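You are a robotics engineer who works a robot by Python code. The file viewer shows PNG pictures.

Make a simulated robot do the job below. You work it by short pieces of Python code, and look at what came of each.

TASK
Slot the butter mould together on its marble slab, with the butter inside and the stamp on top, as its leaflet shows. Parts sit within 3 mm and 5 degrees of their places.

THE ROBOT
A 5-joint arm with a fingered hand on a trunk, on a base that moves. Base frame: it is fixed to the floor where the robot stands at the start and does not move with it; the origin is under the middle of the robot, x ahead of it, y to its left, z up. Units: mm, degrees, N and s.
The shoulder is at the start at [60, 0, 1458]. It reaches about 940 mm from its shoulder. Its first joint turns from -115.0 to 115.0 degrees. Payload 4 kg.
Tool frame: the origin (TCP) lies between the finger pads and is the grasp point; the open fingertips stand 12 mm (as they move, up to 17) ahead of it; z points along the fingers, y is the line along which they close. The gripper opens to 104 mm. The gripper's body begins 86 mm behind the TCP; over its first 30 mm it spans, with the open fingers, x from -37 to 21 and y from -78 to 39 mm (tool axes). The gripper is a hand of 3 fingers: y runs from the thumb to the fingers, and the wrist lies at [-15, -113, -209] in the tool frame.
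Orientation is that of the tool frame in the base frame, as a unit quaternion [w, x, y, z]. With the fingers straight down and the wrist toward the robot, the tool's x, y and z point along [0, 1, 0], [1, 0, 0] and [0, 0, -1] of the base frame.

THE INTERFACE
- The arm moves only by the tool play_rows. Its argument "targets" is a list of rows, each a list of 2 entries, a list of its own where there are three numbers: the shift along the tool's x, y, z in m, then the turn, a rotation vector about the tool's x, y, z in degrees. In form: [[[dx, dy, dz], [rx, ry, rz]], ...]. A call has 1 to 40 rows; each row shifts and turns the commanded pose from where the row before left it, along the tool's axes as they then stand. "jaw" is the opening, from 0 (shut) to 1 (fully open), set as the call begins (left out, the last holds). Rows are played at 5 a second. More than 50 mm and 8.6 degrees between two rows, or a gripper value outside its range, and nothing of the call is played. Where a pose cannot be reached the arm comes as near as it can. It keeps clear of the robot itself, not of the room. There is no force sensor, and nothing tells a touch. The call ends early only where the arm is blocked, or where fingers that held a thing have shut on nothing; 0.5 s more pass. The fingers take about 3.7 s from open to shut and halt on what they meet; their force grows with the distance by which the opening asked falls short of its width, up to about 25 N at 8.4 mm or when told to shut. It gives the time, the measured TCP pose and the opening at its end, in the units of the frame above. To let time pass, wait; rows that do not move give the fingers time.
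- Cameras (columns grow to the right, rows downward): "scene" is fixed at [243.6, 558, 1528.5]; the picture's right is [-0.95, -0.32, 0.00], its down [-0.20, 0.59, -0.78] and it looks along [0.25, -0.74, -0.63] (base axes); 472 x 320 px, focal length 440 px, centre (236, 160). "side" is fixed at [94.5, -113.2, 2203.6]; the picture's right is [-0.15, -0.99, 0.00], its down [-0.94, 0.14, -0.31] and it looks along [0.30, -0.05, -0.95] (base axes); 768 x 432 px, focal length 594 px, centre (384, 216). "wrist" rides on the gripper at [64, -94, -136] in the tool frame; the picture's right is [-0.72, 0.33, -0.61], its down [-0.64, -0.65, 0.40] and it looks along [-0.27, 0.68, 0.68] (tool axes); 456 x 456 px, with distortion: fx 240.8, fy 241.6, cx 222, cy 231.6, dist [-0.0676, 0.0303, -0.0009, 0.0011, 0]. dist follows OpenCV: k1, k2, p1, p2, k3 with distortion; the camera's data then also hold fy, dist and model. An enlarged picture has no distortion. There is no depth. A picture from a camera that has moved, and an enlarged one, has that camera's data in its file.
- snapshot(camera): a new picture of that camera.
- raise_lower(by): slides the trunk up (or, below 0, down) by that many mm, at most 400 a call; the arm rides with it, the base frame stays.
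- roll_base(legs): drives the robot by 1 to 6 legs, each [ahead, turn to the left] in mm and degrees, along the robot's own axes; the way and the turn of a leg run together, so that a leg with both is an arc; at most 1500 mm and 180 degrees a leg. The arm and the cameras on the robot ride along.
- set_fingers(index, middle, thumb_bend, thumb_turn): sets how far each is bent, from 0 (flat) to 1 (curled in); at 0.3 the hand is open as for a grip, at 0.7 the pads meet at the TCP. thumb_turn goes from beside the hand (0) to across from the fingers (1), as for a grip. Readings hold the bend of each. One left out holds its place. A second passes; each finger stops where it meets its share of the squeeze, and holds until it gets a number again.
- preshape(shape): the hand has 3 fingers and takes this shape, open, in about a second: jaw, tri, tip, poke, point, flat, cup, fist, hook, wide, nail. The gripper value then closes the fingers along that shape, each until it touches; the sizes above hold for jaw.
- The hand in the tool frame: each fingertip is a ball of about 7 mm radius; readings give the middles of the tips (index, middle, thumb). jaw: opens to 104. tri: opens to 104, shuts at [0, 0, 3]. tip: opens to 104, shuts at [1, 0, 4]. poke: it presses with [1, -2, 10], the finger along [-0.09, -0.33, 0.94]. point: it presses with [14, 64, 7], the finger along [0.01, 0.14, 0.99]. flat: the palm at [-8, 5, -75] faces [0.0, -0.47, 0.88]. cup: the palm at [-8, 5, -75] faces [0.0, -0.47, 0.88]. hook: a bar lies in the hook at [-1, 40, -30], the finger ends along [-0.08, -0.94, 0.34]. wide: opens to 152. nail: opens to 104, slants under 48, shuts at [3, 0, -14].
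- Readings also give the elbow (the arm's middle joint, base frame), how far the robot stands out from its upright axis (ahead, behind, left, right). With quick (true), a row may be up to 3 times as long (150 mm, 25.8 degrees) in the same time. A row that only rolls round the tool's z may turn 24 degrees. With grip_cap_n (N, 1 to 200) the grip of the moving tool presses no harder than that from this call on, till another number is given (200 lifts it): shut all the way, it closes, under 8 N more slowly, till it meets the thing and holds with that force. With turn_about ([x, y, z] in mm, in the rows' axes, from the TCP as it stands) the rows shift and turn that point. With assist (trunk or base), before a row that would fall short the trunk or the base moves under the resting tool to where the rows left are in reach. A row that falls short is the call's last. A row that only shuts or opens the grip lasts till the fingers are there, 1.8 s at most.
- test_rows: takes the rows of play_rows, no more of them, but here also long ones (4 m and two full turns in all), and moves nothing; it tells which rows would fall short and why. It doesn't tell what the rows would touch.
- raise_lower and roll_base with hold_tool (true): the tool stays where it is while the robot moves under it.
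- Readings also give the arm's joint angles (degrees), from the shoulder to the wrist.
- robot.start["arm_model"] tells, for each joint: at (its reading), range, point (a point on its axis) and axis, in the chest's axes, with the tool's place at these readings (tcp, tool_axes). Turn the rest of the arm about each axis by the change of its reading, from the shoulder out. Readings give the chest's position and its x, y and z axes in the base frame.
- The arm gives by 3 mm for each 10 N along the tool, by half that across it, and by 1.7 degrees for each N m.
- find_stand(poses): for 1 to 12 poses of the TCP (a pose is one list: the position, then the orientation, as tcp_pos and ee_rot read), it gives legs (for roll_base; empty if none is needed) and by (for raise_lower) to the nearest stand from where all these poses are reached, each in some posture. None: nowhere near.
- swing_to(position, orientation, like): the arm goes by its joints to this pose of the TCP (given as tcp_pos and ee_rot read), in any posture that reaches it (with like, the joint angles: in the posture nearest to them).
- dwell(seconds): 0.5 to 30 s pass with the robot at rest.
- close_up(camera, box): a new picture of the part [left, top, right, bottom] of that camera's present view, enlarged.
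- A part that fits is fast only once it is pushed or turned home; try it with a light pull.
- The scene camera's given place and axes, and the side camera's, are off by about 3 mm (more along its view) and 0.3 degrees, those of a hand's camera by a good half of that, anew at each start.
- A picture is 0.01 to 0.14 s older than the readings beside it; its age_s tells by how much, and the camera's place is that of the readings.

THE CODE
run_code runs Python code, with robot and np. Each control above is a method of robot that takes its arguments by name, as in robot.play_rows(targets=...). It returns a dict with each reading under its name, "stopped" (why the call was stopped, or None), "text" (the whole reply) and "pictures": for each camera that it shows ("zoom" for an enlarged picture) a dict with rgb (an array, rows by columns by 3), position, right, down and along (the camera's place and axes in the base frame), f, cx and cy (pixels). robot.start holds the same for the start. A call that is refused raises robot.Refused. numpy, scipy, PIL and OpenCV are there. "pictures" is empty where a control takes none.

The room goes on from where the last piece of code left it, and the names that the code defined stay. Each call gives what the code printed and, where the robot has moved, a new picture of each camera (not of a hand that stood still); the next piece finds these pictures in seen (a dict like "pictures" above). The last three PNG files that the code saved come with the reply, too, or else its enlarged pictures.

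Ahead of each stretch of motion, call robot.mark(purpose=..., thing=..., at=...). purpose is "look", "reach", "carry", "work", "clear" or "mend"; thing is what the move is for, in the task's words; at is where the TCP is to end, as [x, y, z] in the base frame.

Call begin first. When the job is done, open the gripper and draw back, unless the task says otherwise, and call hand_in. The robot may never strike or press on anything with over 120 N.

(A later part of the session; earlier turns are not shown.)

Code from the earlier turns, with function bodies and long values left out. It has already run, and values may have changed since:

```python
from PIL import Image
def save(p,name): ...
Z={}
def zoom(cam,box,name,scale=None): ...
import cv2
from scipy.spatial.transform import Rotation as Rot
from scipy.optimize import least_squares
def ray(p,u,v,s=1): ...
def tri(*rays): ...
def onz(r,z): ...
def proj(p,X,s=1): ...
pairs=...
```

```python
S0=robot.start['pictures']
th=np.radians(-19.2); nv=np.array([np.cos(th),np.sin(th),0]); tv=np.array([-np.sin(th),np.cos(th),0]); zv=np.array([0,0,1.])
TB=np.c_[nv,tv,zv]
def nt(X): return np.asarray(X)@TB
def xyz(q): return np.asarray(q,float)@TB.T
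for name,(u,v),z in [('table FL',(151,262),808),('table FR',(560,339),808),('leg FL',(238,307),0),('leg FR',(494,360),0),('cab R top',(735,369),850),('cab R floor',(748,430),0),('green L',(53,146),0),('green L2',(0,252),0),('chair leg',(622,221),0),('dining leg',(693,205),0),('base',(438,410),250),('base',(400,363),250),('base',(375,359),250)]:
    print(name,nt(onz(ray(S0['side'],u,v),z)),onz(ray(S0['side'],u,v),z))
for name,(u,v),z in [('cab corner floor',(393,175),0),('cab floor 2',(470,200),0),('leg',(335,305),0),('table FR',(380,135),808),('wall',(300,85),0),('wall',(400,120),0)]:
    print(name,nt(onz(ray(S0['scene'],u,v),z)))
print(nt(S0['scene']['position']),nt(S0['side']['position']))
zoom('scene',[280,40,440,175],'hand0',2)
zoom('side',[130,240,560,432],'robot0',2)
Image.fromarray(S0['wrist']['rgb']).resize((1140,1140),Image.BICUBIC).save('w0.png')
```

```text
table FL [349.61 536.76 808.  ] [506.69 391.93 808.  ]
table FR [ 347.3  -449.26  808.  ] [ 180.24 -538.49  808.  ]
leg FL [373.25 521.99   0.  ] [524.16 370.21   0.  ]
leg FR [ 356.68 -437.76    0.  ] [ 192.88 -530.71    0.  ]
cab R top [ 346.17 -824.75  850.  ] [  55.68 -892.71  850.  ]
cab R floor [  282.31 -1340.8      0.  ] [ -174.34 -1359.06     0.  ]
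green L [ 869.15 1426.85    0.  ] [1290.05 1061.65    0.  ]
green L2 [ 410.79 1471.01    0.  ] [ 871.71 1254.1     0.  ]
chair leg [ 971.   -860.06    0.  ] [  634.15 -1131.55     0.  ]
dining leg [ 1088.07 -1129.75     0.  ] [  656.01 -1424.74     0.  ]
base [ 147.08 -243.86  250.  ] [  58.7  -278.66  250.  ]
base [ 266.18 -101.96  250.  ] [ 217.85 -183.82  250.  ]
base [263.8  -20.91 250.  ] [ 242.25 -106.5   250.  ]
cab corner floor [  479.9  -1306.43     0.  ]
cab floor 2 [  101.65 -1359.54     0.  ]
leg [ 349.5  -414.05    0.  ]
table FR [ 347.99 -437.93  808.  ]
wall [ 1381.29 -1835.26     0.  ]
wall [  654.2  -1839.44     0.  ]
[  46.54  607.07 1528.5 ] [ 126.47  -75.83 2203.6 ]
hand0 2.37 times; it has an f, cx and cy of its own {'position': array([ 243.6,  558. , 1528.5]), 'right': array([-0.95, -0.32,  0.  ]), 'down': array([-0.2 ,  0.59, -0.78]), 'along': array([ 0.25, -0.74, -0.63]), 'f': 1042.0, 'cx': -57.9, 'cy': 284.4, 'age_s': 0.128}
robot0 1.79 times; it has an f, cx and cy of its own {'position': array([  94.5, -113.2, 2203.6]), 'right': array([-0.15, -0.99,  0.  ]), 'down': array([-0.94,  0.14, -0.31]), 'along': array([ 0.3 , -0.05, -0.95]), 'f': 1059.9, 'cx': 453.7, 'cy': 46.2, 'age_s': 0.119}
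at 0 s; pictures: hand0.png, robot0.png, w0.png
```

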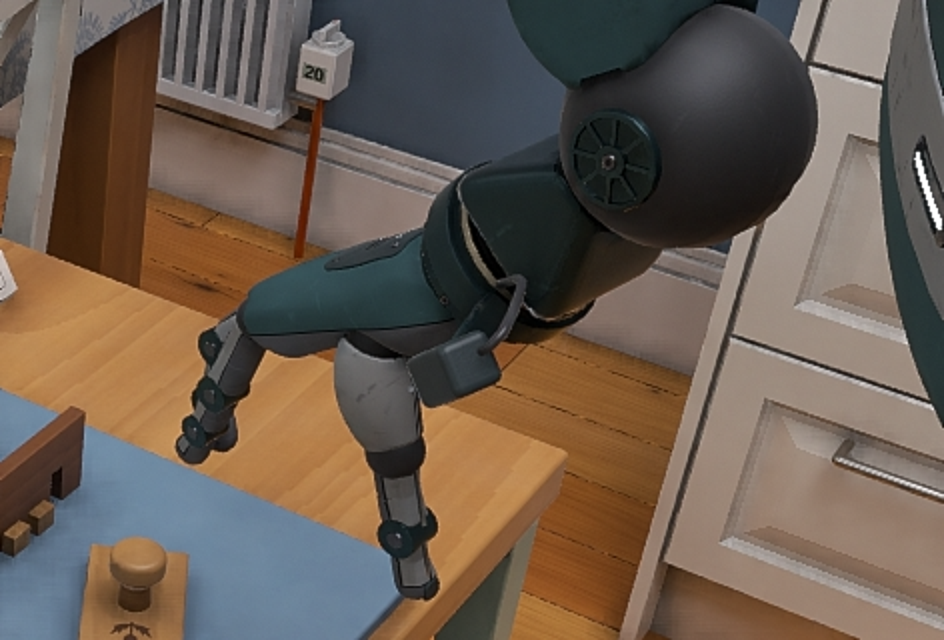

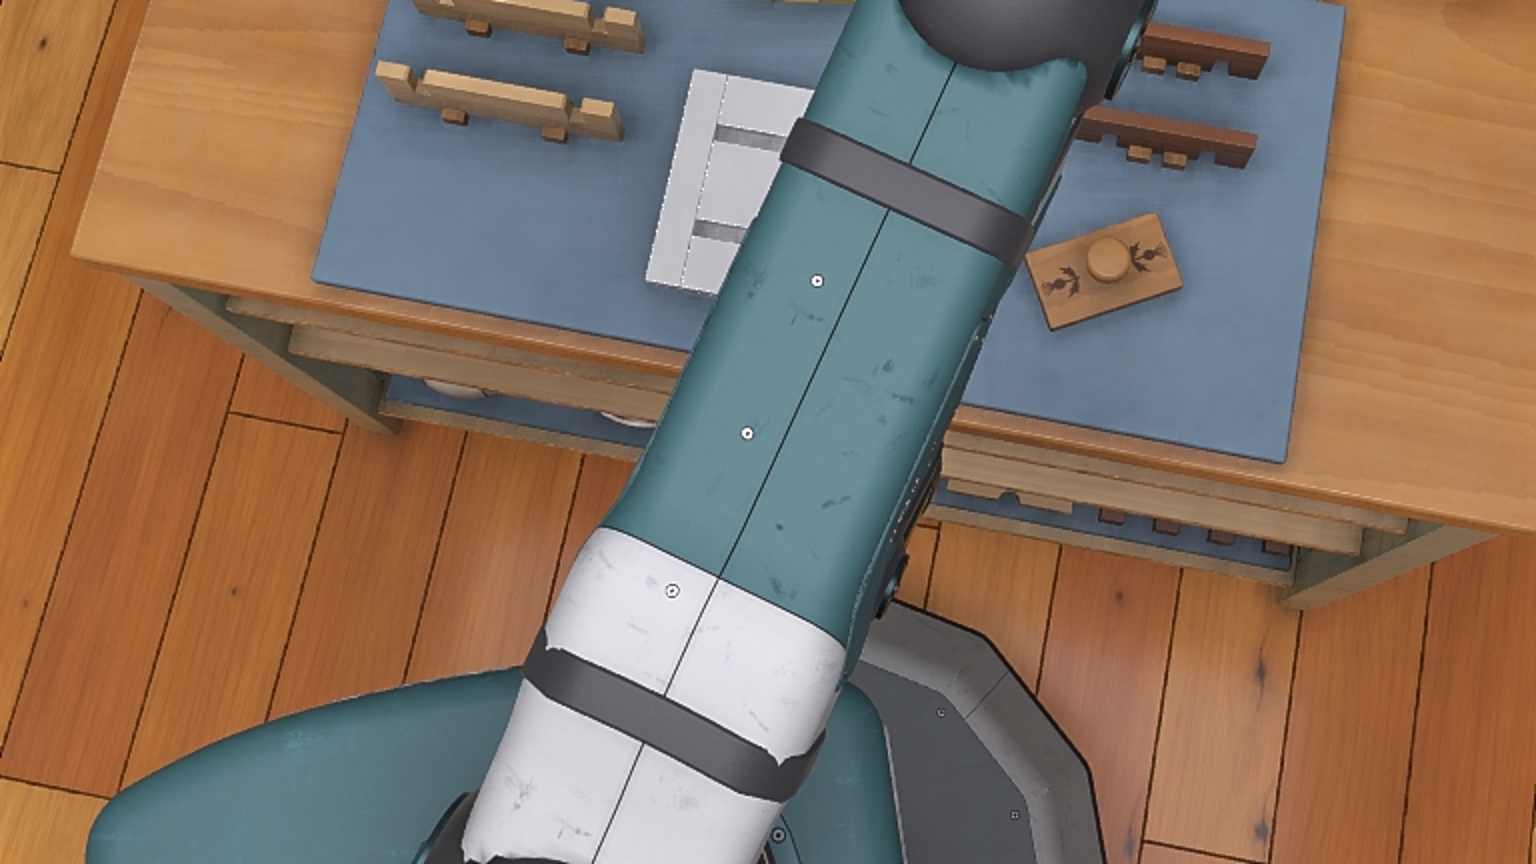

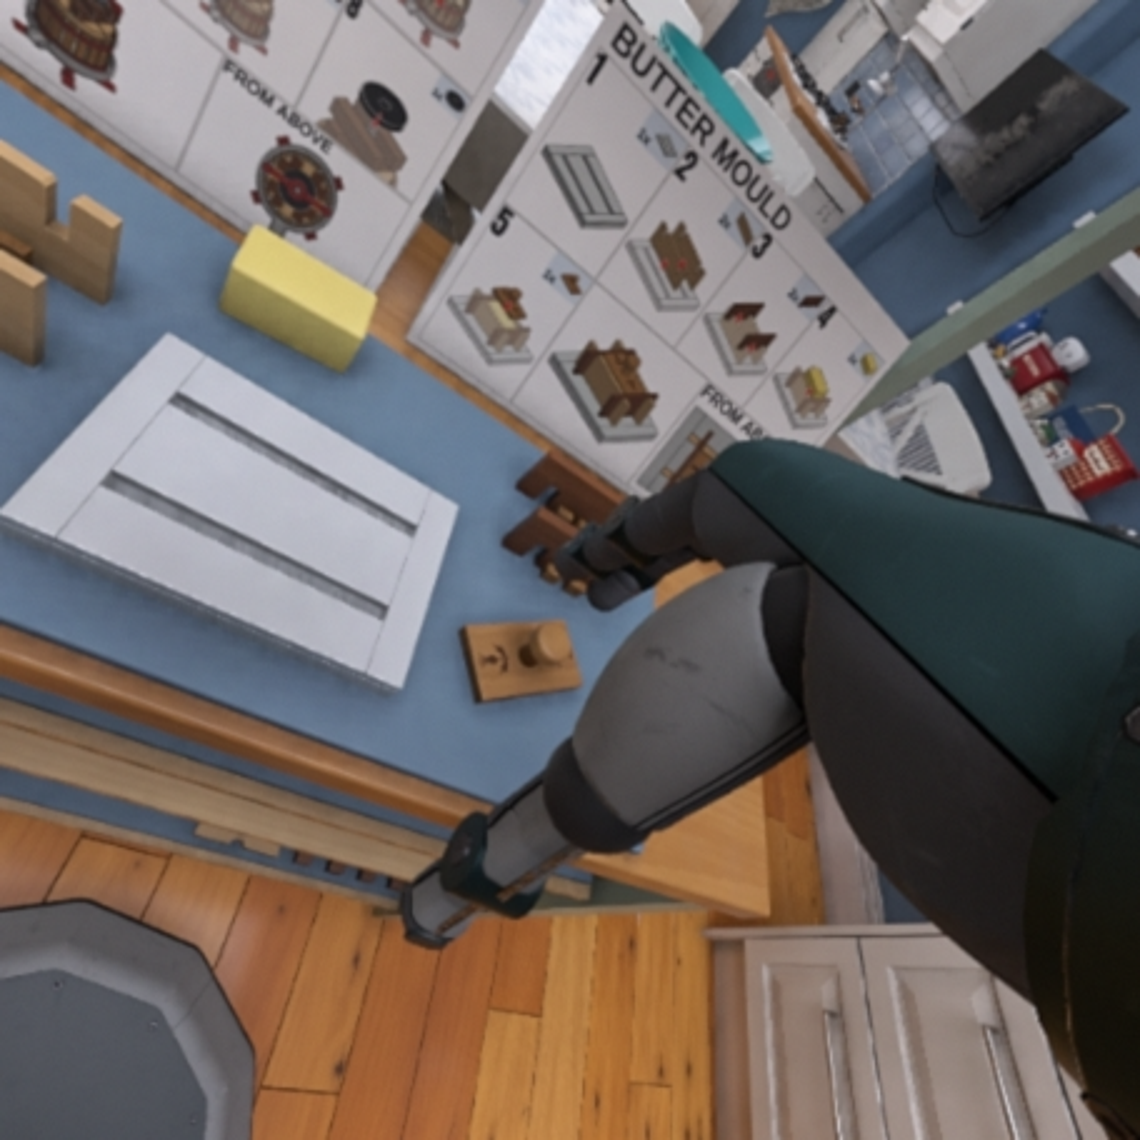

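```python
ss=[(124,365),(469,577),(497,54),(824,215),(247,370),(274,386),(532,122),(557,135),(400,461),(428,479),(680,197),(706,211)]
ww=[(311,111),(-1,433),(839,426),(739,742),(334,215),(315,238),(767,459),(759,480),(214,354),(190,382),(717,598),(708,624)]
for a,b in zip(ss,ww):
    X,e=tri(ray(Z['s_slab'],*a,2),ray(Z['w0_slab'],*b,2)); print(nt(X),e,nt(onz(ray(Z['s_slab'],*a,2),832)))
def onplane(r,p0,nrm):
    o,d=r; return o+d*((p0-o)@nrm)/(d@nrm)
print('long B profile')
p0=np.array([583.01,168.7,870.6])
for a in [(301,490),(393,507),(404,514),(433,553),(486,562),(461,524),(466,520),(924,605),(936,612),(954,647),(1007,656),(991,622),(998,617),(1091,634),(1129,720),(370,581)]:
    print(nt(onplane(ray(Z['t_long'],*a,2),p0,nv)))
print('dark profile')
p0=np.array([448.63,-399.75,860.28])
for a in [(365,305),(363,431),(401,397),(405,337),(424,322),(422,379),(539,283),(541,226),(523,242),(573,258),(579,135)]:
    print(nt(onplane(ray(Z['s_dark'],*a,2),p0,nv)))
zoom('scene',[128,162,207,215],'s_butter',2)
zoom('scene',[215,112,294,165],'s_dark2',2)
zoom('scene',[250,140,329,193],'s_stamp',2)
```

```text
[550.   150.07 830.92] [0.38, 0.38] [548.76 150.99 832.  ]
[400.18 150.73 831.32] [0.04, 0.04] [399.88 151.16 832.  ]
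[551.33 -61.48 828.17] [0.4, 0.4] [549.04 -58.18 832.  ]
[400.39 -59.47 831.09] [0.9, 0.9] [400.93 -58.87 832.  ]
[515.34 126.03 830.84] [0.28, 0.28] [514.23 126.98 832.  ]
[503.23 125.98 830.8 ] [0.27, 0.27] [502.13 126.94 832.  ]
[515.64 -36.73 829.31] [0.58, 0.58] [514.52 -34.68 832.  ]
[503.78 -36.3  829.82] [0.35, 0.35] [502.77 -34.55 832.  ]
[447.87 126.5  831.51] [0.09, 0.09] [447.48 126.87 832.  ]
[436.17 126.63 831.16] [0.28, 0.28] [435.38 127.31 832.  ]
[447.79 -36.18 830.17] [0.51, 0.51] [447.32 -34.75 832.  ]
[436.62 -36.31 829.79] [0.26, 0.26] [435.69 -34.4  832.  ]
long B profile
[495.1  351.   870.95]
[495.1  332.39 870.58]
[495.1  331.01 866.92]
[495.1  330.83 841.8 ]
[495.1  319.78 842.2 ]
[495.1  319.37 867.08]
[495.1  317.56 870.64]
[495.1  225.32 868.56]
[495.1  223.46 865.03]
[495.1  223.49 841.49]
[495.1  212.55 841.88]
[495.1  212.36 864.93]
[495.1  210.27 869.48]
[495.1  191.6  869.24]
[495.1  191.8  809.56]
[495.1  351.07 811.47]
dark profile
[ 555.14 -107.84  862.42]
[ 555.14 -108.69  810.93]
[ 555.14 -129.49  811.82]
[ 555.14 -130.51  835.92]
[ 555.14 -141.    835.65]
[ 555.14 -141.2   811.98]
[ 555.14 -209.38  810.99]
[ 555.14 -208.25  835.53]
[ 555.14 -197.63  835.01]
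[ 555.14 -230.29  809.36]
[ 555.14 -228.32  861.57]
s_butter 5.97 times; it has an f, cx and cy of its own {'position': array([ 243.6,  558. , 1528.5]), 'right': array([-0.95, -0.32,  0.  ]), 'down': array([-0.2 ,  0.59, -0.78]), 'along': array([ 0.25, -0.74, -0.63]), 'f': 2626.4, 'cx': 645.3, 'cy': -10.3, 'age_s': 0.128}
s_dark2 5.97 times; it has an f, cx and cy of its own {'position': array([ 243.6,  558. , 1528.5]), 'right': array([-0.95, -0.32,  0.  ]), 'down': array([-0.2 ,  0.59, -0.78]), 'along': array([ 0.25, -0.74, -0.63]), 'f': 2626.4, 'cx': 125.5, 'cy': 288.5, 'age_s': 0.128}
s_stamp 5.97 times; it has an f, cx and cy of its own {'position': array([ 243.6,  558. , 1528.5]), 'right': array([-0.95, -0.32,  0.  ]), 'down': array([-0.2 ,  0.59, -0.78]), 'along': array([ 0.25, -0.74, -0.63]), 'f': 2626.4, 'cx': -83.6, 'cy': 121.2, 'age_s': 0.128}
at 0 s; pictures: s_butter.png, s_dark2.png, s_stamp.png
```

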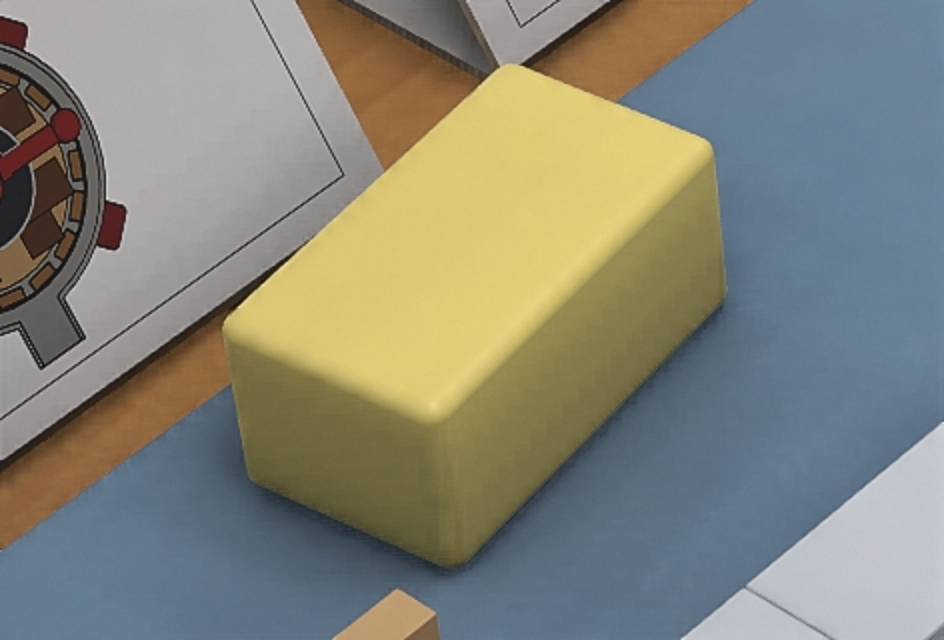

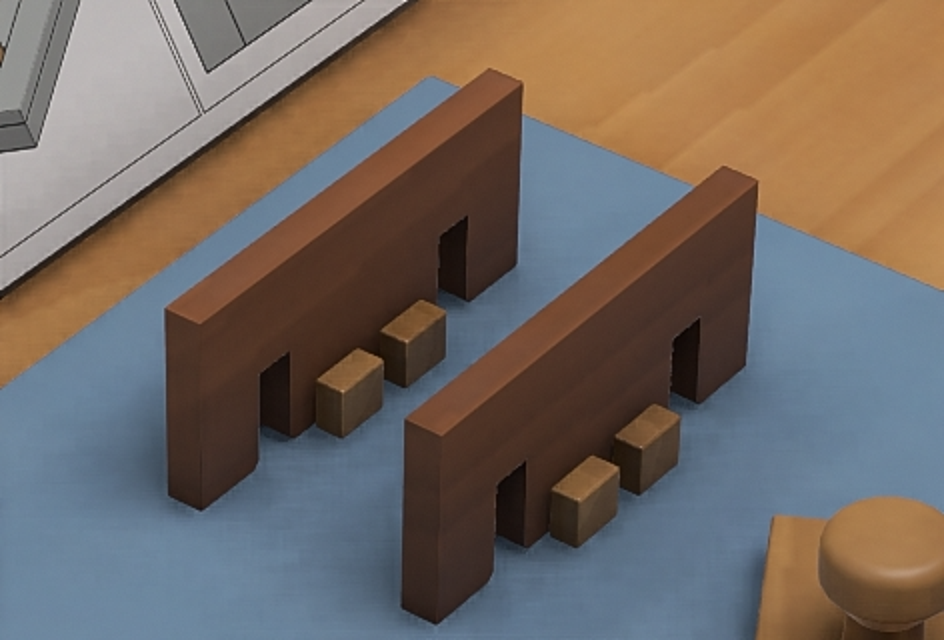

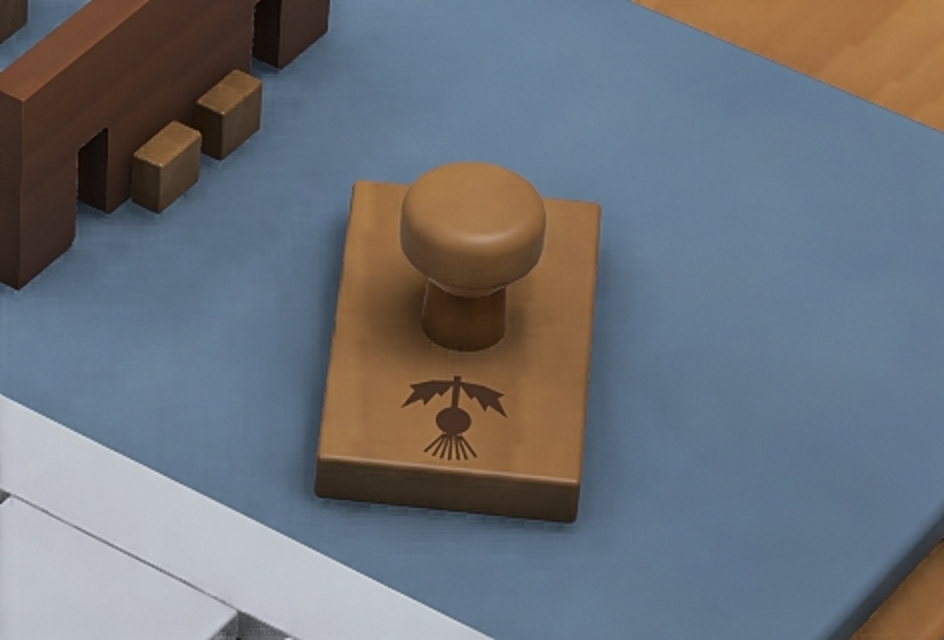

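```python
from scipy.ndimage import map_coordinates, gaussian_filter
from PIL import ImageDraw
DIM=dict(sW=150.,sL=210.,sH=20.,gx=33.5,gw=11.5,gl=162.,lL=160.,lT=9.,lH=59.,ls=53.5,lw=11.,ld=28.,dL=120.,dT=9.,dH=51.,ds=33.5,dw=11.,dd=25.,bL=90.,bW=50.,bH=40.,pL=94.,pW=54.,pH=10.)
def extrude(prof,T,skip=()):
    E=[];n=len(prof)
    for i in range(n):
        a,b=prof[i],prof[(i+1)%n]
        for x in(-T/2,T/2): E.append([(x,*a),(x,*b)])
        E.append([(-T/2,*a),(T/2,*a)])
    return E
def edges(kind,D):
    if kind=='slab':
        W,L=D['sW']/2,D['sL']/2;E=[]
        def rect(x0,x1,y0,y1,z):
            c=[(x0,y0,z),(x1,y0,z),(x1,y1,z),(x0,y1,z)];return [[c[i],c[(i+1)%4]] for i in range(4)]
        E+=rect(-W,W,-L,L,D['sH'])
        for s in(-1,1):E+=rect(s*D['gx']-D['gw']/2,s*D['gx']+D['gw']/2,-D['gl']/2,D['gl']/2,D['sH'])
    elif kind=='long':
        L,H,s,w,d=D['lL']/2,D['lH'],D['ls'],D['lw']/2,D['ld']
        half=[(L,0),(L,H),(s+w+2,H),(s+w,H-2),(s+w,H-d),(s-w,H-d),(s-w,H-2),(s-w-2,H)]
        E=extrude(half+[(-y,z) for y,z in half[::-1]],D['lT'])
    elif kind=='dark':
        L,H,s,w,d=D['dL']/2,D['dH'],D['ds'],D['dw']/2,D['dd']
        half=[(L,H),(L,0),(s+w+2,0),(s+w,2),(s+w,d),(s-w,d),(s-w,2),(s-w-2,0)]
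        E=extrude(half+[(-y,z) for y,z in half[::-1]],D['dT'])
    else:
        k='b' if kind=='butter' else 'p'
        L,H=D[k+'L']/2,D[k+'H'];E=extrude([(L,0),(L,H),(-L,H),(-L,0)],D[k+'W'])
    return np.array(E,float)
def solids(kind,D):
    if kind=='slab': return [((-D['sW']/2,-D['sL']/2,0),(D['sW']/2,D['sL']/2,D['sH']))]
    if kind in('long','dark'):
        k=kind[0];L,H,s,w,d,T=D[k+'L']/2,D[k+'H'],D[k+'s'],D[k+'w']/2,D[k+'d'],D[k+'T']/2
        B=[((-T,-L,0),(T,-s-w,H)),((-T,s+w,0),(T,L,H)),((-T,-s+w,0),(T,s-w,H))]
        B.append(((-T,-L,0),(T,L,H-d)) if k=='l' else ((-T,-L,d),(T,L,H)));return B
    k='b' if kind=='butter' else 'p'
    B=[((-D[k+'W']/2,-D[k+'L']/2,0),(D[k+'W']/2,D[k+'L']/2,D[k+'H']))]
    if k=='p':B.append(((-16,-16,10),(16,16,42)))
    return B
def hidden(P,o,objs,D):
    h=np.zeros(len(P),bool)
    for kind,R,t in objs:
        Pl=(P-t)@R;ol=(o-t)@R;d=ol-Pl
        for lo,hi in solids(kind,D):
            lo=np.array(lo)+.05;hi=np.array(hi)-.05
            with np.errstate(all='ignore'):
                a=(lo-Pl)/d;b=(hi-Pl)/d
            t0=np.minimum(a,b).max(1);t1=np.maximum(a,b).min(1)
            h|=(t1>np.maximum(t0,0))&(t0<1)
    return h
CAL={'scene':np.zeros(6),'side':np.zeros(6),'wrist':np.zeros(6)}
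def camof(p):
    for c in('scene','side'):
        if np.linalg.norm(p['position']-S0[c]['position'])<1:return c
    return 'wrist'
def corr(p,cal=None,extra=None):
    c=(cal or CAL)[camof(p)]
    if extra is not None:c=c+extra
    R=np.c_[p['right'],p['down'],p['along']];U,_,V=np.linalg.svd(R);R=U@V
    q=dict(p);q['position']=p['position']+R@c[:3];R=R@Rot.from_rotvec(np.radians(c[3:])).as_matrix()
    q['right'],q['down'],q['along']=R.T;return q
def Rz(d):return Rot.from_euler('z',d,degrees=True).as_matrix()
def find_edges(p,obj,others,D,rng_mm=1.5,step=5,skipbottom=True,thr=3.0,mask=None):
    kind,R,t=obj;E=edges(kind,D);out=[]
    if '_g' not in p: p['_g']=gaussian_filter(p['rgb'].astype(float),(0.6,0.6,0))
    g=p['_g'];Hh,Ww=g.shape[:2]
    for i,(a,b) in enumerate(E):
        if skipbottom and a[2]<.1 and b[2]<.1:continue
        if np.linalg.norm(a-b)<4:continue
        A,B=R@a+t,R@b+t
        if min((A-p['position'])@p['along'],(B-p['position'])@p['along'])<20:continue
        uv=proj(p,[A,B]);l=np.linalg.norm(uv[1]-uv[0])
        if l<8:continue
        n=int(min(max(1,(l-6)//step),25));s=(np.arange(n)+.5)/n;m=min(3.5/l,.4);s=m+s*(1-2*m)
        P=A+s[:,None]*(B-A);vis=~hidden(P,p['position'],[obj]+others,D)
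        e=(uv[1]-uv[0])/l;nn=np.array([-e[1],e[0]])
        for X in P[vis]:
            c=proj(p,X)[0];r=max(2.,rng_mm*p['f']/((X-p['position'])@p['along']))
            if not(r+4<c[0]<Ww-r-4 and r+4<c[1]<Hh-r-4):continue
            if mask is not None and mask[int(c[1]),int(c[0])]:continue
            k=np.arange(-r-1,r+1.01,.25)
            Q=c+k[:,None,None]*nn+np.arange(-2,3)[None,:,None]*e-.5
            v=np.stack([map_coordinates(g[...,ch],[Q[...,1],Q[...,0]],order=1).mean(1) for ch in range(3)],1)
            gr=np.linalg.norm(v[6:]-v[:-6],axis=1)/1.5;kk=k[3:-3]
            j=np.argmax(gr*(1-.3*(kk/r)**2))
            while 0<j<len(gr)-1 and max(gr[j-1],gr[j+1])>gr[j]: j+=1 if gr[j+1]>gr[j-1] else -1
            if gr[j]<thr or j<2 or j>len(gr)-3:continue
            w=np.clip(gr[max(0,j-4):j+5]-.7*gr[j],0,None);off=(w*kk[max(0,j-4):j+5]).sum()/w.sum()
            out.append((i,*(c+off*nn)))
    return np.array(out).reshape(-1,3)
def eres(p,obj,D,ob):
    kind,R,t=obj;E=edges(kind,D)[ob[:,0].astype(int)]@R.T+t-p['position']
    N=np.cross(E[:,0],E[:,1])@np.c_[p['right'],p['down'],p['along']]
    return (N[:,0]*(ob[:,1]-p['cx'])+N[:,1]*(ob[:,2]-p['cy'])+N[:,2]*p['f'])/np.hypot(N[:,0],N[:,1])
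def overlay(p,objs,name,s=2,obs=None,pts=None):
    im=Image.fromarray(p['rgb']);im=im.resize((im.width*s,im.height*s),Image.BICUBIC);d=ImageDraw.Draw(im)
    for o in objs:
        kind,R,t=o
        for a,b in edges(kind,DIM):
            n=int(np.linalg.norm(a-b)/1.5)+2;P=(a+np.linspace(0,1,n)[:,None]*(b-a))@R.T+t
            P=P[~hidden(P,p['position'],objs,DIM)&((P-p['position'])@p['along']>10)]
            for u,v in proj(p,P,s) if len(P) else []: d.rectangle([u-1,v-1,u,v],fill=(255,0,0))
    if obs is not None:
        for _,u,v in obs:d.rectangle([u*s-1,v*s-1,u*s+1,v*s+1],fill=(0,255,0))
    if pts is not None:
        for X,r in pts:
            u,v=proj(p,X,s)[0];rr=r*s*p['f']/((X-p['position'])@p['along']);d.ellipse([u-rr,v-rr,u+rr,v+rr],outline=(255,255,0))
    im.save(name+'.png')
# butter first guess
for a in [(222,322),(437,418),(716,143),(507,58)]: print(nt(onz(ray(Z['s_butter'],*a,2),851)))
for a in [(742,197),(754,62),(1016,74)]: print(nt(onz(ray(Z['t_slab'],*a,2),851)))
OB={'slab':['slab',475.2,45.8,0],'A':['long',564.3,271.4,0],'B':['long',499.6,271.4,0],'D1':['dark',559.6,-169.5,0],'D2':['dark',624.8,-169.8,0],'stamp':['stamp',465.5,-146,28.8],'butter':['butter',649,110,6]}
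ZT=811.
def pose(k,OBx=None,z=None):
    kind,n,t,y=(OBx or OB)[k];return (kind,Rz(y-19.2),xyz([n,t,ZT if z is None else z]))
for nm in['t_slab','s_dark2','w0_butter']: overlay(corr(Z[nm]),[pose(k) for k in OB],'o_'+nm)
```

```text
[661.8  149.82 851.  ]
[610.61 143.4  851.  ]
[623.41  53.36 851.  ]
[674.75  59.94 851.  ]
[611.45 145.15 851.  ]
[662.53 151.73 851.  ]
[675.08  59.08 851.  ]
at 0 s; pictures: o_t_slab.png, o_s_dark2.png, o_w0_butter.png
```

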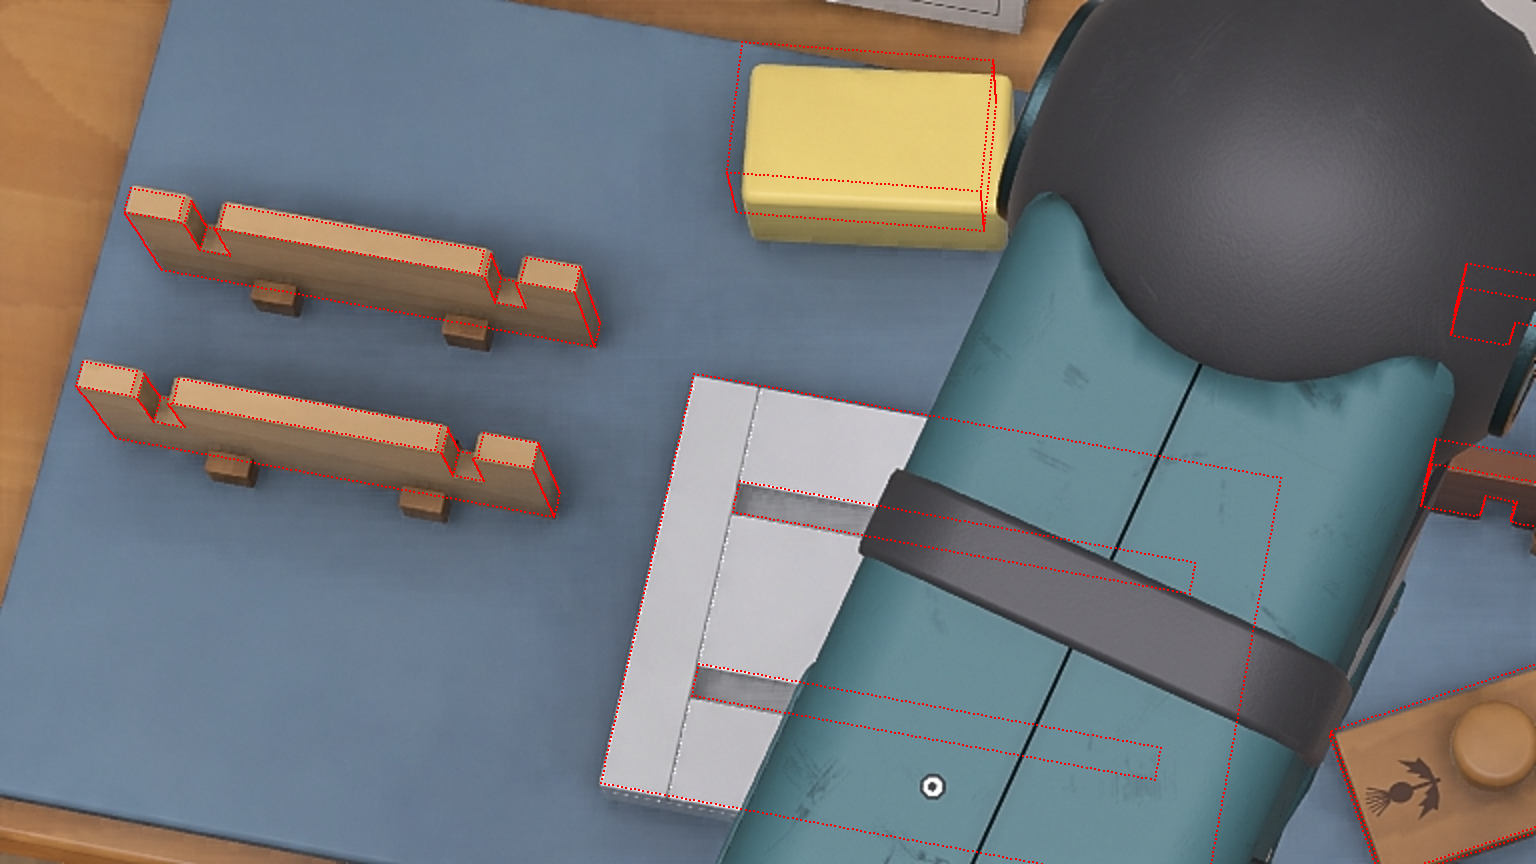

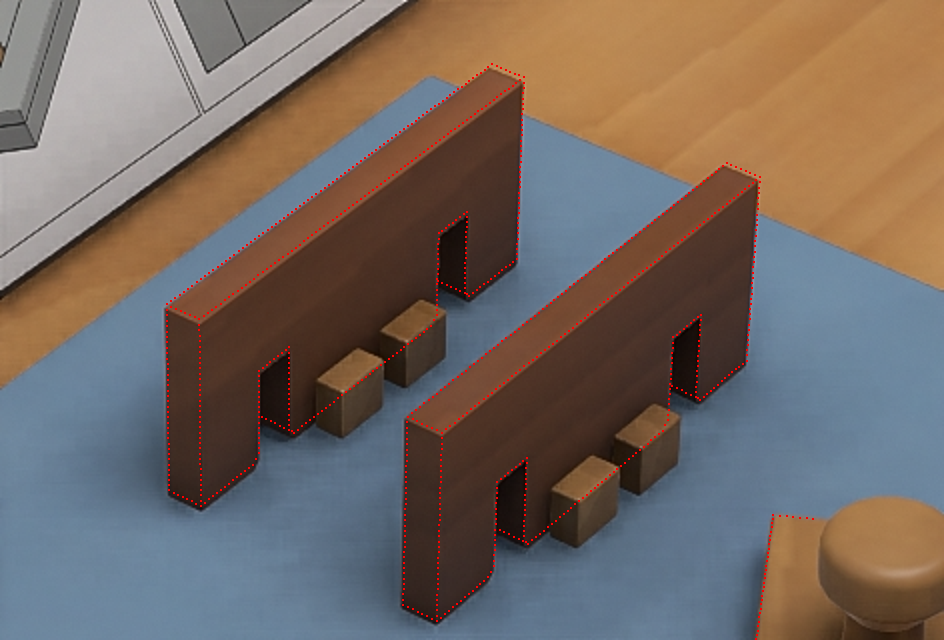

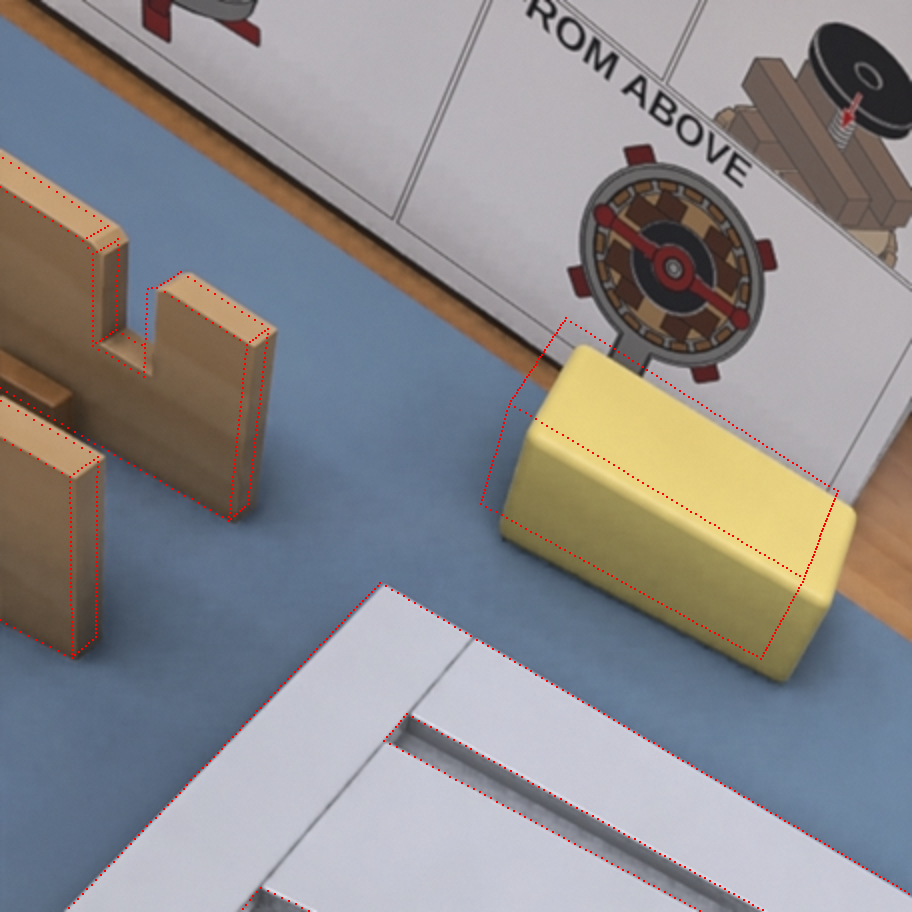

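```python
import time
OB['butter']=['butter',643,102.3,7.8];DIM.update(bL=92,bW=52,bH=42)
for k in OB: OB[k]=OB[k][:4]+[0.]   # kind,n,t,yaw,dz
def pose(k,OBx=None,zt=None):
    kind,n,t,y,dz=(OBx or OB)[k];return (kind,Rz(y-19.2),xyz([n,t,(ZT if zt is None else zt)+dz]))
ALL0=list(OB)
def polymask(p,poly,s=2):
    m=Image.new('L',p['rgb'].shape[1::-1],0);ImageDraw.Draw(m).polygon([(u/s,v/s) for u,v in poly],fill=1);return np.array(m)>0
MASK={'t_slab':polymask(Z['t_slab'],[(1080,0),(990,200),(850,545),(700,864),(1270,864),(1350,700),(1450,480),(1536,430),(1536,0)]),
't_dark':polymask(Z['t_dark'],[(0,0),(775,0),(670,245),(590,280),(450,600),(340,864),(0,864)]),
'w0_dark':polymask(Z['w0_dark'],[(460,400),(690,220),(912,120),(912,912),(500,912),(600,680),(560,540)])}
FR=[('s_long',['A','B'],ALL0,0),('s_slab',['slab'],ALL0,0),('s_dark2',['D1','D2'],ALL0,0),('s_stamp',['stamp'],ALL0,0),('s_butter',['butter'],ALL0,0),
('t_long',['A','B','slab'],ALL0,0),('t_slab',['slab','butter'],ALL0,0),('t_dark',['D1','D2','stamp'],ALL0,0),
('w0_slab',['slab'],ALL0,0),('w0_dark',['D1','D2','stamp','slab'],ALL0,0),('w0_butter',['A','B','butter','slab'],ALL0,0)]
ST={0:np.zeros(6)};OBS={}
DIM0=dict(DIM)
def cor(nm,st=None):
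    p=Z[nm];
    if '_g' not in p: p['_g']=gaussian_filter(p['rgb'].astype(float),(0.6,0.6,0))
    return corr(p,extra=ST.get(st) if camof(p)=='wrist' else None)
def detect(frames,rng):
    for nm,keys,pres,st in frames:
        p=cor(nm,st)
        for k in keys: OBS[nm,k]=find_edges(p,pose(k),[pose(j) for j in pres if j!=k],DIM,rng_mm=rng,mask=MASK.get(nm),skipbottom=False)
def BA(freedim=True,verbose=True,freez=()):
    global ZT
    dk=[k for k in DIM] if freedim else [];ok=list(OB);sk=list(ST);fz=list(freez)
    x0=np.r_[CAL['scene'],CAL['side'],CAL['wrist'],ZT,[DIM[k] for k in dk],np.ravel([OB[k][1:4] for k in ok]),np.ravel([ST[k] for k in sk]),[OB[k][4] for k in fz]]
    def unp(x):
        cal={'scene':x[:6],'side':x[6:12],'wrist':x[12:18]};zt=x[18];i=19
        D=dict(DIM);D.update(zip(dk,x[i:i+len(dk)]));i+=len(dk)
        O={k:[OB[k][0],*x[i+3*j:i+3*j+3],OB[k][4]] for j,k in enumerate(ok)};i+=3*len(ok)
        S={k:x[i+6*j:i+6*j+6] for j,k in enumerate(sk)};i+=6*len(sk)
        for j,k in enumerate(fz):O[k][4]=x[i+j]
        return cal,zt,D,O,S
    def res(x,rep=False):
        cal,zt,D,O,S=unp(x);r=[];PP={k:pose(k,O,zt) for k in O}
        for nm,keys,pres,st in FR:
            p=corr(Z[nm],cal,S[st] if camof(Z[nm])=='wrist' else None)
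            for k in keys:
                ob=OBS[nm,k]
                if not len(ob):continue
                e=eres(p,PP[k],D,ob)
                if rep:print(nm,k,len(e),np.round(np.median(abs(e)),2),end=' | ')
                sg=.5;e=e/sg;e=np.sign(e)*np.sqrt(np.log1p(e*e))*(.15 if O[k][0]=='butter' else .6);r.append(e)
        r+=[cal['scene']/[3,3,5,.3,.3,.3],cal['side']/[3,3,5,.3,.3,.3],cal['wrist']/[1.7,1.7,2.5,.17,.17,.17],[(D[k]-DIM0[k])/1. for k in dk]]
        r+=[S[k]/[.4,.4,.4,.1,.1,.1] for k in sk]
        r+=[f(cal,zt,D,O,S) for f in EXTRA]
        return np.concatenate(r)
    s=least_squares(res,x0,max_nfev=25)
    cal,ZT,D,O,S=unp(s.x);CAL.update(cal);DIM.update(D);OB.update(O);ST.update(S)
    if verbose:
        res(s.x,True);sd=np.sqrt(np.diag(np.linalg.pinv(s.jac.T@s.jac)))
        print('\nCAL',CAL,'\nZT',round(ZT,2),sd[18].round(2),'\n',{k:round(float(v),2) for k,v in DIM.items()})
        for j,k in enumerate(ok):print(k,np.array(OB[k][1:]),sd[19+len(dk)+3*j:19+len(dk)+3*j+3])
        print(ST)
EXTRA=[]
t0=time.time()
detect(FR,3);BA(verbose=False);detect(FR,1.5);BA(verbose=False);detect(FR,1.0);BA();print(time.time()-t0)
for nm in['s_long','w0_slab','s_butter']: overlay(cor(nm,0),[pose(k) for k in OB],'o_'+nm)
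```

```text
s_long A 165 0.14 | s_long B 165 0.13 | s_slab slab 204 0.08 | s_dark2 D1 164 0.13 | s_dark2 D2 148 0.11 | s_stamp stamp 112 0.14 | s_butter butter 121 0.69 | t_long A 192 0.05 | t_long B 193 0.07 | t_long slab 27 0.05 | t_slab slab 65 0.06 | t_slab butter 88 0.2 | t_dark D1 85 0.06 | t_dark D2 64 0.07 | t_dark stamp 116 0.26 | w0_slab slab 204 0.08 | w0_dark D1 61 0.21 | w0_dark D2 78 0.13 | w0_dark stamp 125 0.12 | w0_dark slab 40 0.04 | w0_butter A 98 0.23 | w0_butter B 56 0.31 | w0_butter butter 91 0.37 | w0_butter slab 70 0.08 | 
CAL {'scene': array([ 1.06, -0.71, -3.28,  0.  ,  0.01,  0.29]), 'side': array([ 1.14,  0.2 ,  1.47,  0.02, -0.03,  0.12]), 'wrist': array([-0.45, -0.36,  0.32,  0.06,  0.02, -0.04])} 
ZT 811.0 2.08 
 {'sW': 149.83, 'sL': 209.78, 'sH': 21.36, 'gx': 33.51, 'gw': 11.55, 'gl': 162.97, 'lL': 159.76, 'lT': 9.92, 'lH': 59.6, 'ls': 53.56, 'lw': 11.03, 'ld': 27.37, 'dL': 119.72, 'dT': 9.84, 'dH': 51.35, 'ds': 33.51, 'dw': 11.05, 'dd': 25.72, 'bL': 92.26, 'bW': 51.4, 'bH': 41.74, 'pL': 93.22, 'pW': 53.52, 'pH': 10.99}
slab [474.38  45.73  -0.31   0.  ] [1.72 1.71 0.14]
A [565.61 270.34  -0.28   0.  ] [1.8  1.83 0.14]
B [500.57 270.66  -0.27   0.  ] [1.75 1.76 0.14]
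D1 [ 558.44 -169.87   -0.27    0.  ] [1.92 1.92 0.14]
D2 [ 623.46 -170.21   -0.23    0.  ] [1.98 1.99 0.15]
stamp [ 464.46 -146.48   28.67    0.  ] [1.82 1.81 0.15]
butter [642.37 102.1    7.56   0.  ] [1.89 1.91 0.44]
{0: array([-0.03, -0.02,  0.01,  0.02,  0.01, -0.01])}
8.445440530776978
at 0 s; pictures: o_s_long.png, o_w0_slab.png, o_s_butter.png
```

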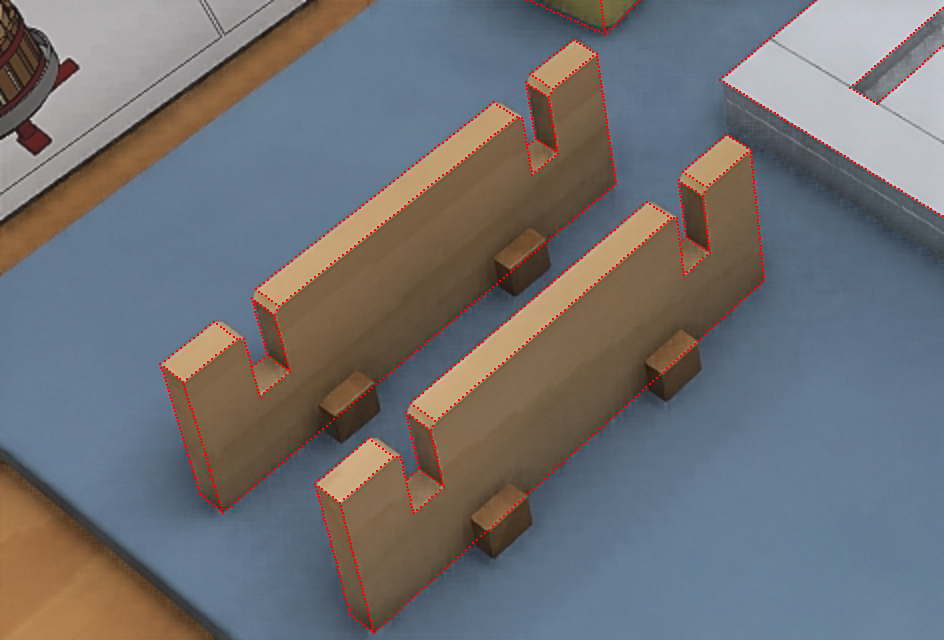

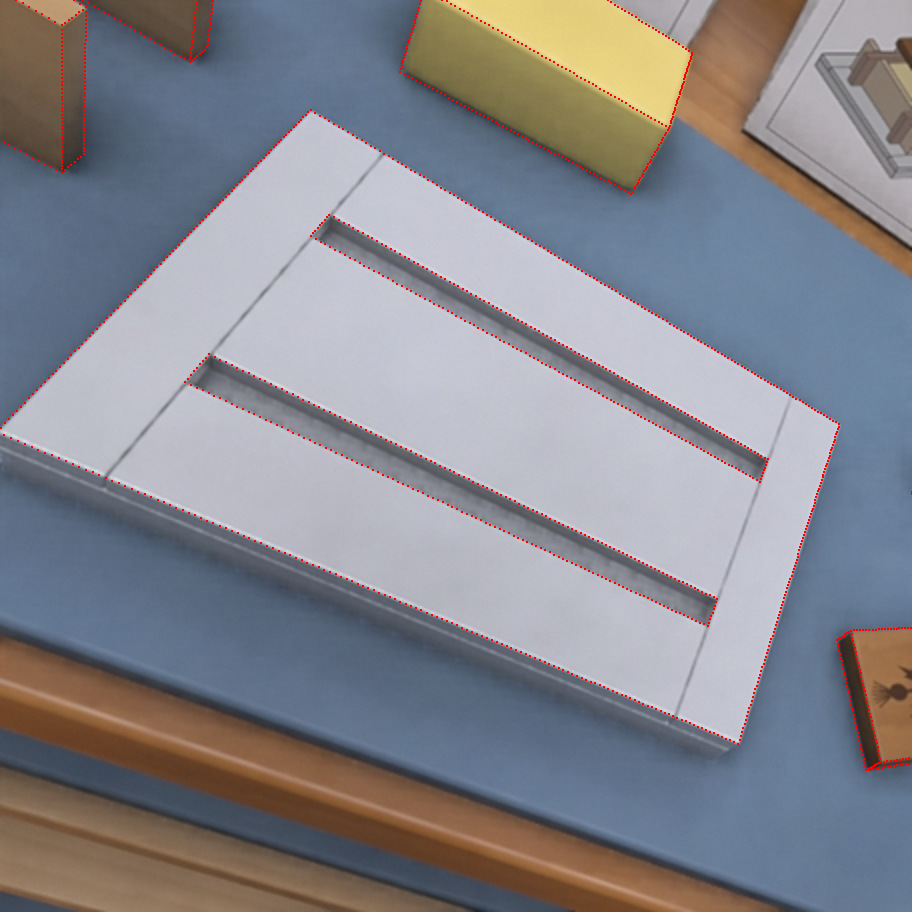

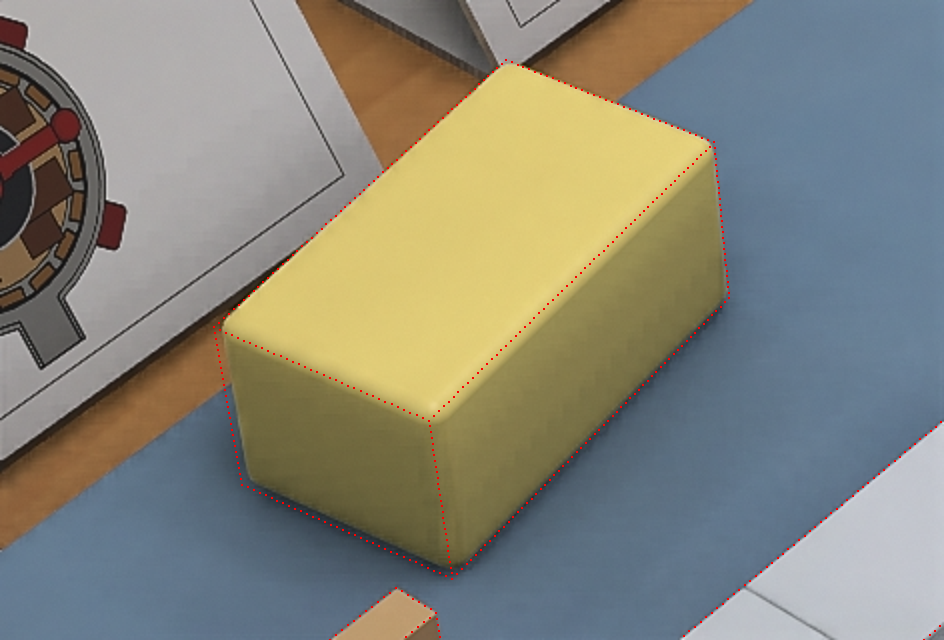

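```python
AM=robot.start['arm_model']
def fk(q):
    R=np.eye(3);t=np.zeros(3);pts=[]
    for i in range(7):
        a=np.array(AM['axis'][i]);p=np.array(AM['point'][i]);pts.append(R@p+t)
        if np.linalg.norm(a)<.5:continue
        Ri=Rot.from_rotvec(a/np.linalg.norm(a)*np.radians(q[i]-AM['at'][i])).as_matrix()
        t=t+R@(p-Ri@p);R=R@Ri
    U,_,V=np.linalg.svd(np.array(AM['tool_axes']).T)
    return R@np.array(AM['tcp'])+t,R@U@V,pts
p_,R_,pts_=fk(AM['at']);AX=R_.T@np.array(AM['axis'][6]);WR=R_.T@(pts_[5]-p_);print(AX,WR)
def q2R(q):return Rot.from_quat([q[1],q[2],q[3],q[0]]).as_matrix()
def R2q(R):
    x,y,z,w=Rot.from_matrix(R).as_quat();return [float(w),float(x),float(y),float(z)]
def rv(R):return np.degrees(Rot.from_matrix(R).as_rotvec())
def Rv(v):return Rot.from_rotvec(np.radians(v)).as_matrix()
RD=np.array([[0,1,0],[1,0,0],[0,0,-1.]]).T
def toolR(yaw,phi=0):  # yaw of tool y from the table normal; phi>0: wrist leans to the right (-t at yaw 0)
    return Rz(yaw-19.2)@RD@Rv([0,phi,0])
def offplane(p,R,sh):
    w=p+R@WR-sh;a=R@AX;return (w[0]*a[1]-w[1]*a[0])/np.hypot(a[0],a[1])
def azim(R):
    a=nt(R@AX);return np.degrees(np.arctan2(a[1],a[0]))
def ik(p,R,chest,hd,q0=None):
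    C=Rz(hd);pl=C.T@(p-chest);Rl=C.T@R
    def f(x):
        pp,RR,_=fk([x[0],x[1],0,x[2],0,x[3],x[4]]);return np.r_[pp-pl,rv(RR.T@Rl)*3]
    s=least_squares(f,q0 or [-np.degrees(np.arctan2(pl[1],pl[0]-60)),80,90,-30,0]);return s.x,np.abs(s.fun).max()
def stand_t(p,R,nb,h):   # base t so that the arm's plane holds the roll axis
    f=lambda tb:offplane(p,R,xyz([nb+60*np.cos(np.radians(h)),tb+60*np.sin(np.radians(h)),0]))
    return -f(0)/(f(1)-f(0))
cases=[('B',[500.6,270.6,856],toolR(0),0,90),('A',[565.6,270.4,856],toolR(0),0,90),('far',[508,45.7,870],toolR(0),0,90),('near',[441,45.7,870],toolR(0),0,90),('near hi',[441,45.7,960],toolR(0),0,90),('butter',[642,102,851],toolR(7.6),0,90)]
for ph in(-30,-33,-36):
    cases+=[('D1',[558.4,-175,852],toolR(0,ph),0,70),('D2',[623.4,-175,852],toolR(0,ph),0,70),('R',[479,-8,875],toolR(90,ph),0,90),('L',[479,99,875],toolR(90,ph),0,90)]
for nm,P,R,nb,h in cases:
    p=xyz(P);tb=stand_t(p,R,nb,h)
    print(nm,round(azim(R),1),round(tb),*[(zc,ik(p,R,xyz([nb,tb,zc]),h-19.2)[0].round(0),round(ik(p,R,xyz([nb,tb,zc]),h-19.2)[1],1)) for zc in(1458,1300,1200)])
print(robot.find_stand(poses=[list(map(float,xyz([500.6,270.6,856])))+R2q(toolR(0))])['text'])
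print(robot.find_stand(poses=[list(map(float,xyz([479,-8,875])))+R2q(toolR(90,-33))])['text'])
print(robot.test_rows(targets=[[[0,0.02,0],[0,0,0]],[[0.01,0,0],[0,0,0]],[[0.01,0,0],[0,0,0]],[[0.02,0,0],[0,0,0]],[[0.04,0,0],[0,0,0]]]))
```

```text
[0.  0.6 0.8] [ -15.1  -113.46 -209.27]
B 0.0 195 (1458, array([ 90.,  90.,  88., -35.,   0.]), np.float64(0.0)) (1300, array([ 90.,  64., 111., -32.,   0.]), np.float64(0.0)) (1200, array([ 90.,  47., 120., -25.,   0.]), np.float64(0.0))
A 0.0 195 (1458, array([ 90.,  93.,  74., -24.,   0.]), np.float64(0.0)) (1300, array([ 90.,  67.,  99., -22.,   0.]), np.float64(0.0)) (1200, array([ 90.,  51., 107., -16.,   0.]), np.float64(0.0))
far 0.0 -29 (1458, array([ 90.,  88.,  89., -34.,   0.]), np.float64(0.0)) (1300, array([ 90.,  62., 112., -30.,   0.]), np.float64(0.0)) (1200, array([ 90.,  45., 120., -22.,   0.]), np.float64(0.0))
near 0.0 -29 (1458, array([ 90.,  87., 101., -45.,   0.]), np.float64(0.0)) (1300, array([ 90.,  60., 123., -41.,   0.]), np.float64(0.0)) (1200, array([ 90.,  42., 132., -31.,   0.]), np.float64(0.0))
near hi 0.0 -29 (1458, array([ 90.,  72., 115., -44.,   0.]), np.float64(0.0)) (1300, array([ 90.,  44., 132., -32.,   0.]), np.float64(0.0)) (1200, array([ 90.,  25., 136., -18.,   0.]), np.float64(0.0))
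butter 7.6 -59 (1458, array([ 82., 103.,  46.,  -6.,   0.]), np.float64(0.0)) (1300, array([82., 74., 78., -9.,  0.]), np.float64(0.0)) (1200, array([82., 60., 87., -4.,  0.]), np.float64(0.0))
D1 -33.6 142 (1458, array([104., 103.,  51., -21., -44.]), np.float64(0.0)) (1300, array([104.,  75.,  82., -23., -44.]), np.float64(0.0)) (1200, array([104.,  60.,  93., -19., -44.]), np.float64(0.0))
D2 -33.6 185 (1458, array([104., 120.,  12.,  -1., -44.]), np.float64(15.7)) (1300, array([104.,  84.,  58.,  -9., -44.]), np.float64(0.0)) (1200, array([104.,  69.,  71.,  -6., -44.]), np.float64(0.0))
R 56.4 -765 (1458, array([ 33., 116.,  12.,  -3., -44.]), np.float64(66.7)) (1300, array([ 34., 104.,  12.,  11., -44.]), np.float64(22.7)) (1200, array([ 34.,  95.,  12.,  23., -44.]), np.float64(7.4))
L 56.4 -658 (1458, array([ 33., 116.,  12.,  -3., -44.]), np.float64(66.7)) (1300, array([ 34., 104.,  12.,  11., -44.]), np.float64(22.7)) (1200, array([ 34.,  95.,  12.,  23., -44.]), np.float64(7.4))
D1 -35.9 177 (1458, array([106., 107.,  43., -18., -47.]), np.float64(0.0)) (1300, array([106.,  77.,  78., -23., -47.]), np.float64(0.0)) (1200, array([106.,  62.,  89., -19., -47.]), np.float64(0.0))
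D2 -35.9 224 (1458, array([106., 120.,  12.,  -3., -47.]), np.float64(27.7)) (1300, array([106.,  88.,  51.,  -6., -47.]), np.float64(0.0)) (1200, array([106.,  72.,  65.,  -5., -47.]), np.float64(0.0))
R 54.1 -704 (1458, array([ 36., 117.,  12.,  -3., -47.]), np.float64(36.6)) (1300, array([ 36.,  95.,  31.,   6., -47.]), np.float64(0.0)) (1200, array([ 36.,  77.,  50.,   5., -47.]), np.float64(0.0))
L 54.1 -597 (1458, array([ 36., 117.,  12.,  -3., -47.]), np.float64(36.6)) (1300, array([ 36.,  95.,  31.,   6., -47.]), np.float64(0.0)) (1200, array([ 36.,  77.,  50.,   5., -47.]), np.float64(0.0))
D1 -38.0 210 (1458, array([108., 112.,  32., -14., -50.]), np.float64(0.0)) (1300, array([108.,  79.,  73., -22., -50.]), np.float64(0.0)) (1200, array([108.,  64.,  84., -18., -50.]), np.float64(0.0))
D2 -38.0 261 (1458, array([108., 119.,  12.,  -5., -50.]), np.float64(40.5)) (1300, array([108.,  93.,  41.,  -3., -50.]), np.float64(0.0)) (1200, array([108.,  76.,  58.,  -3., -50.]), np.float64(0.0))
R 52.0 -654 (1458, array([ 38., 118.,  12.,  -3., -50.]), np.float64(14.6)) (1300, array([ 38.,  84.,  56., -10., -50.]), np.float64(0.0)) (1200, array([ 38.,  69.,  68.,  -7., -50.]), np.float64(0.0))
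L 52.0 -547 (1458, array([ 38., 118.,  12.,  -3., -50.]), np.float64(14.6)) (1300, array([ 38.,  84.,  56., -10., -50.]), np.float64(0.0)) (1200, array([ 38.,  69.,  68.,  -7., -50.]), np.float64(0.0))
legs: [[0.0, 71.6], [237.2, 0.0], [0.0, -71.6]]
by: 0.0
legs: None
by: None
{'stopped': None, 'text': "would fall short: row 3, 4, 5 (row 3: the arm can't take that pose from this posture; short by 12.0 mm and 1.0 degrees; no clear posture reaches the last pose from here; with assist the robot looks for a place from which the rows are in reach)\nfingertips at the last pose, as now bent (base frame): [[410.0, -113.0, 1017.0], [401.0, -127.0, 1016.0], [309.0, -52.0, 1018.0]]", 'would fall short': "row 3, 4, 5 (row 3: the arm can't take that pose from this posture; short by 12.0 mm and 1.0 degrees; no clear posture reaches the last pose from here; with assist the robot looks for a place from which the rows are in reach)", 'fingertips at the last pose, as now bent (base frame)': [[410.0, -113.0, 1017.0], [401.0, -127.0, 1016.0], [309.0, -52.0, 1018.0]], 'pictures': {}}
at 0 s; pictures: scene, wrist, side
```

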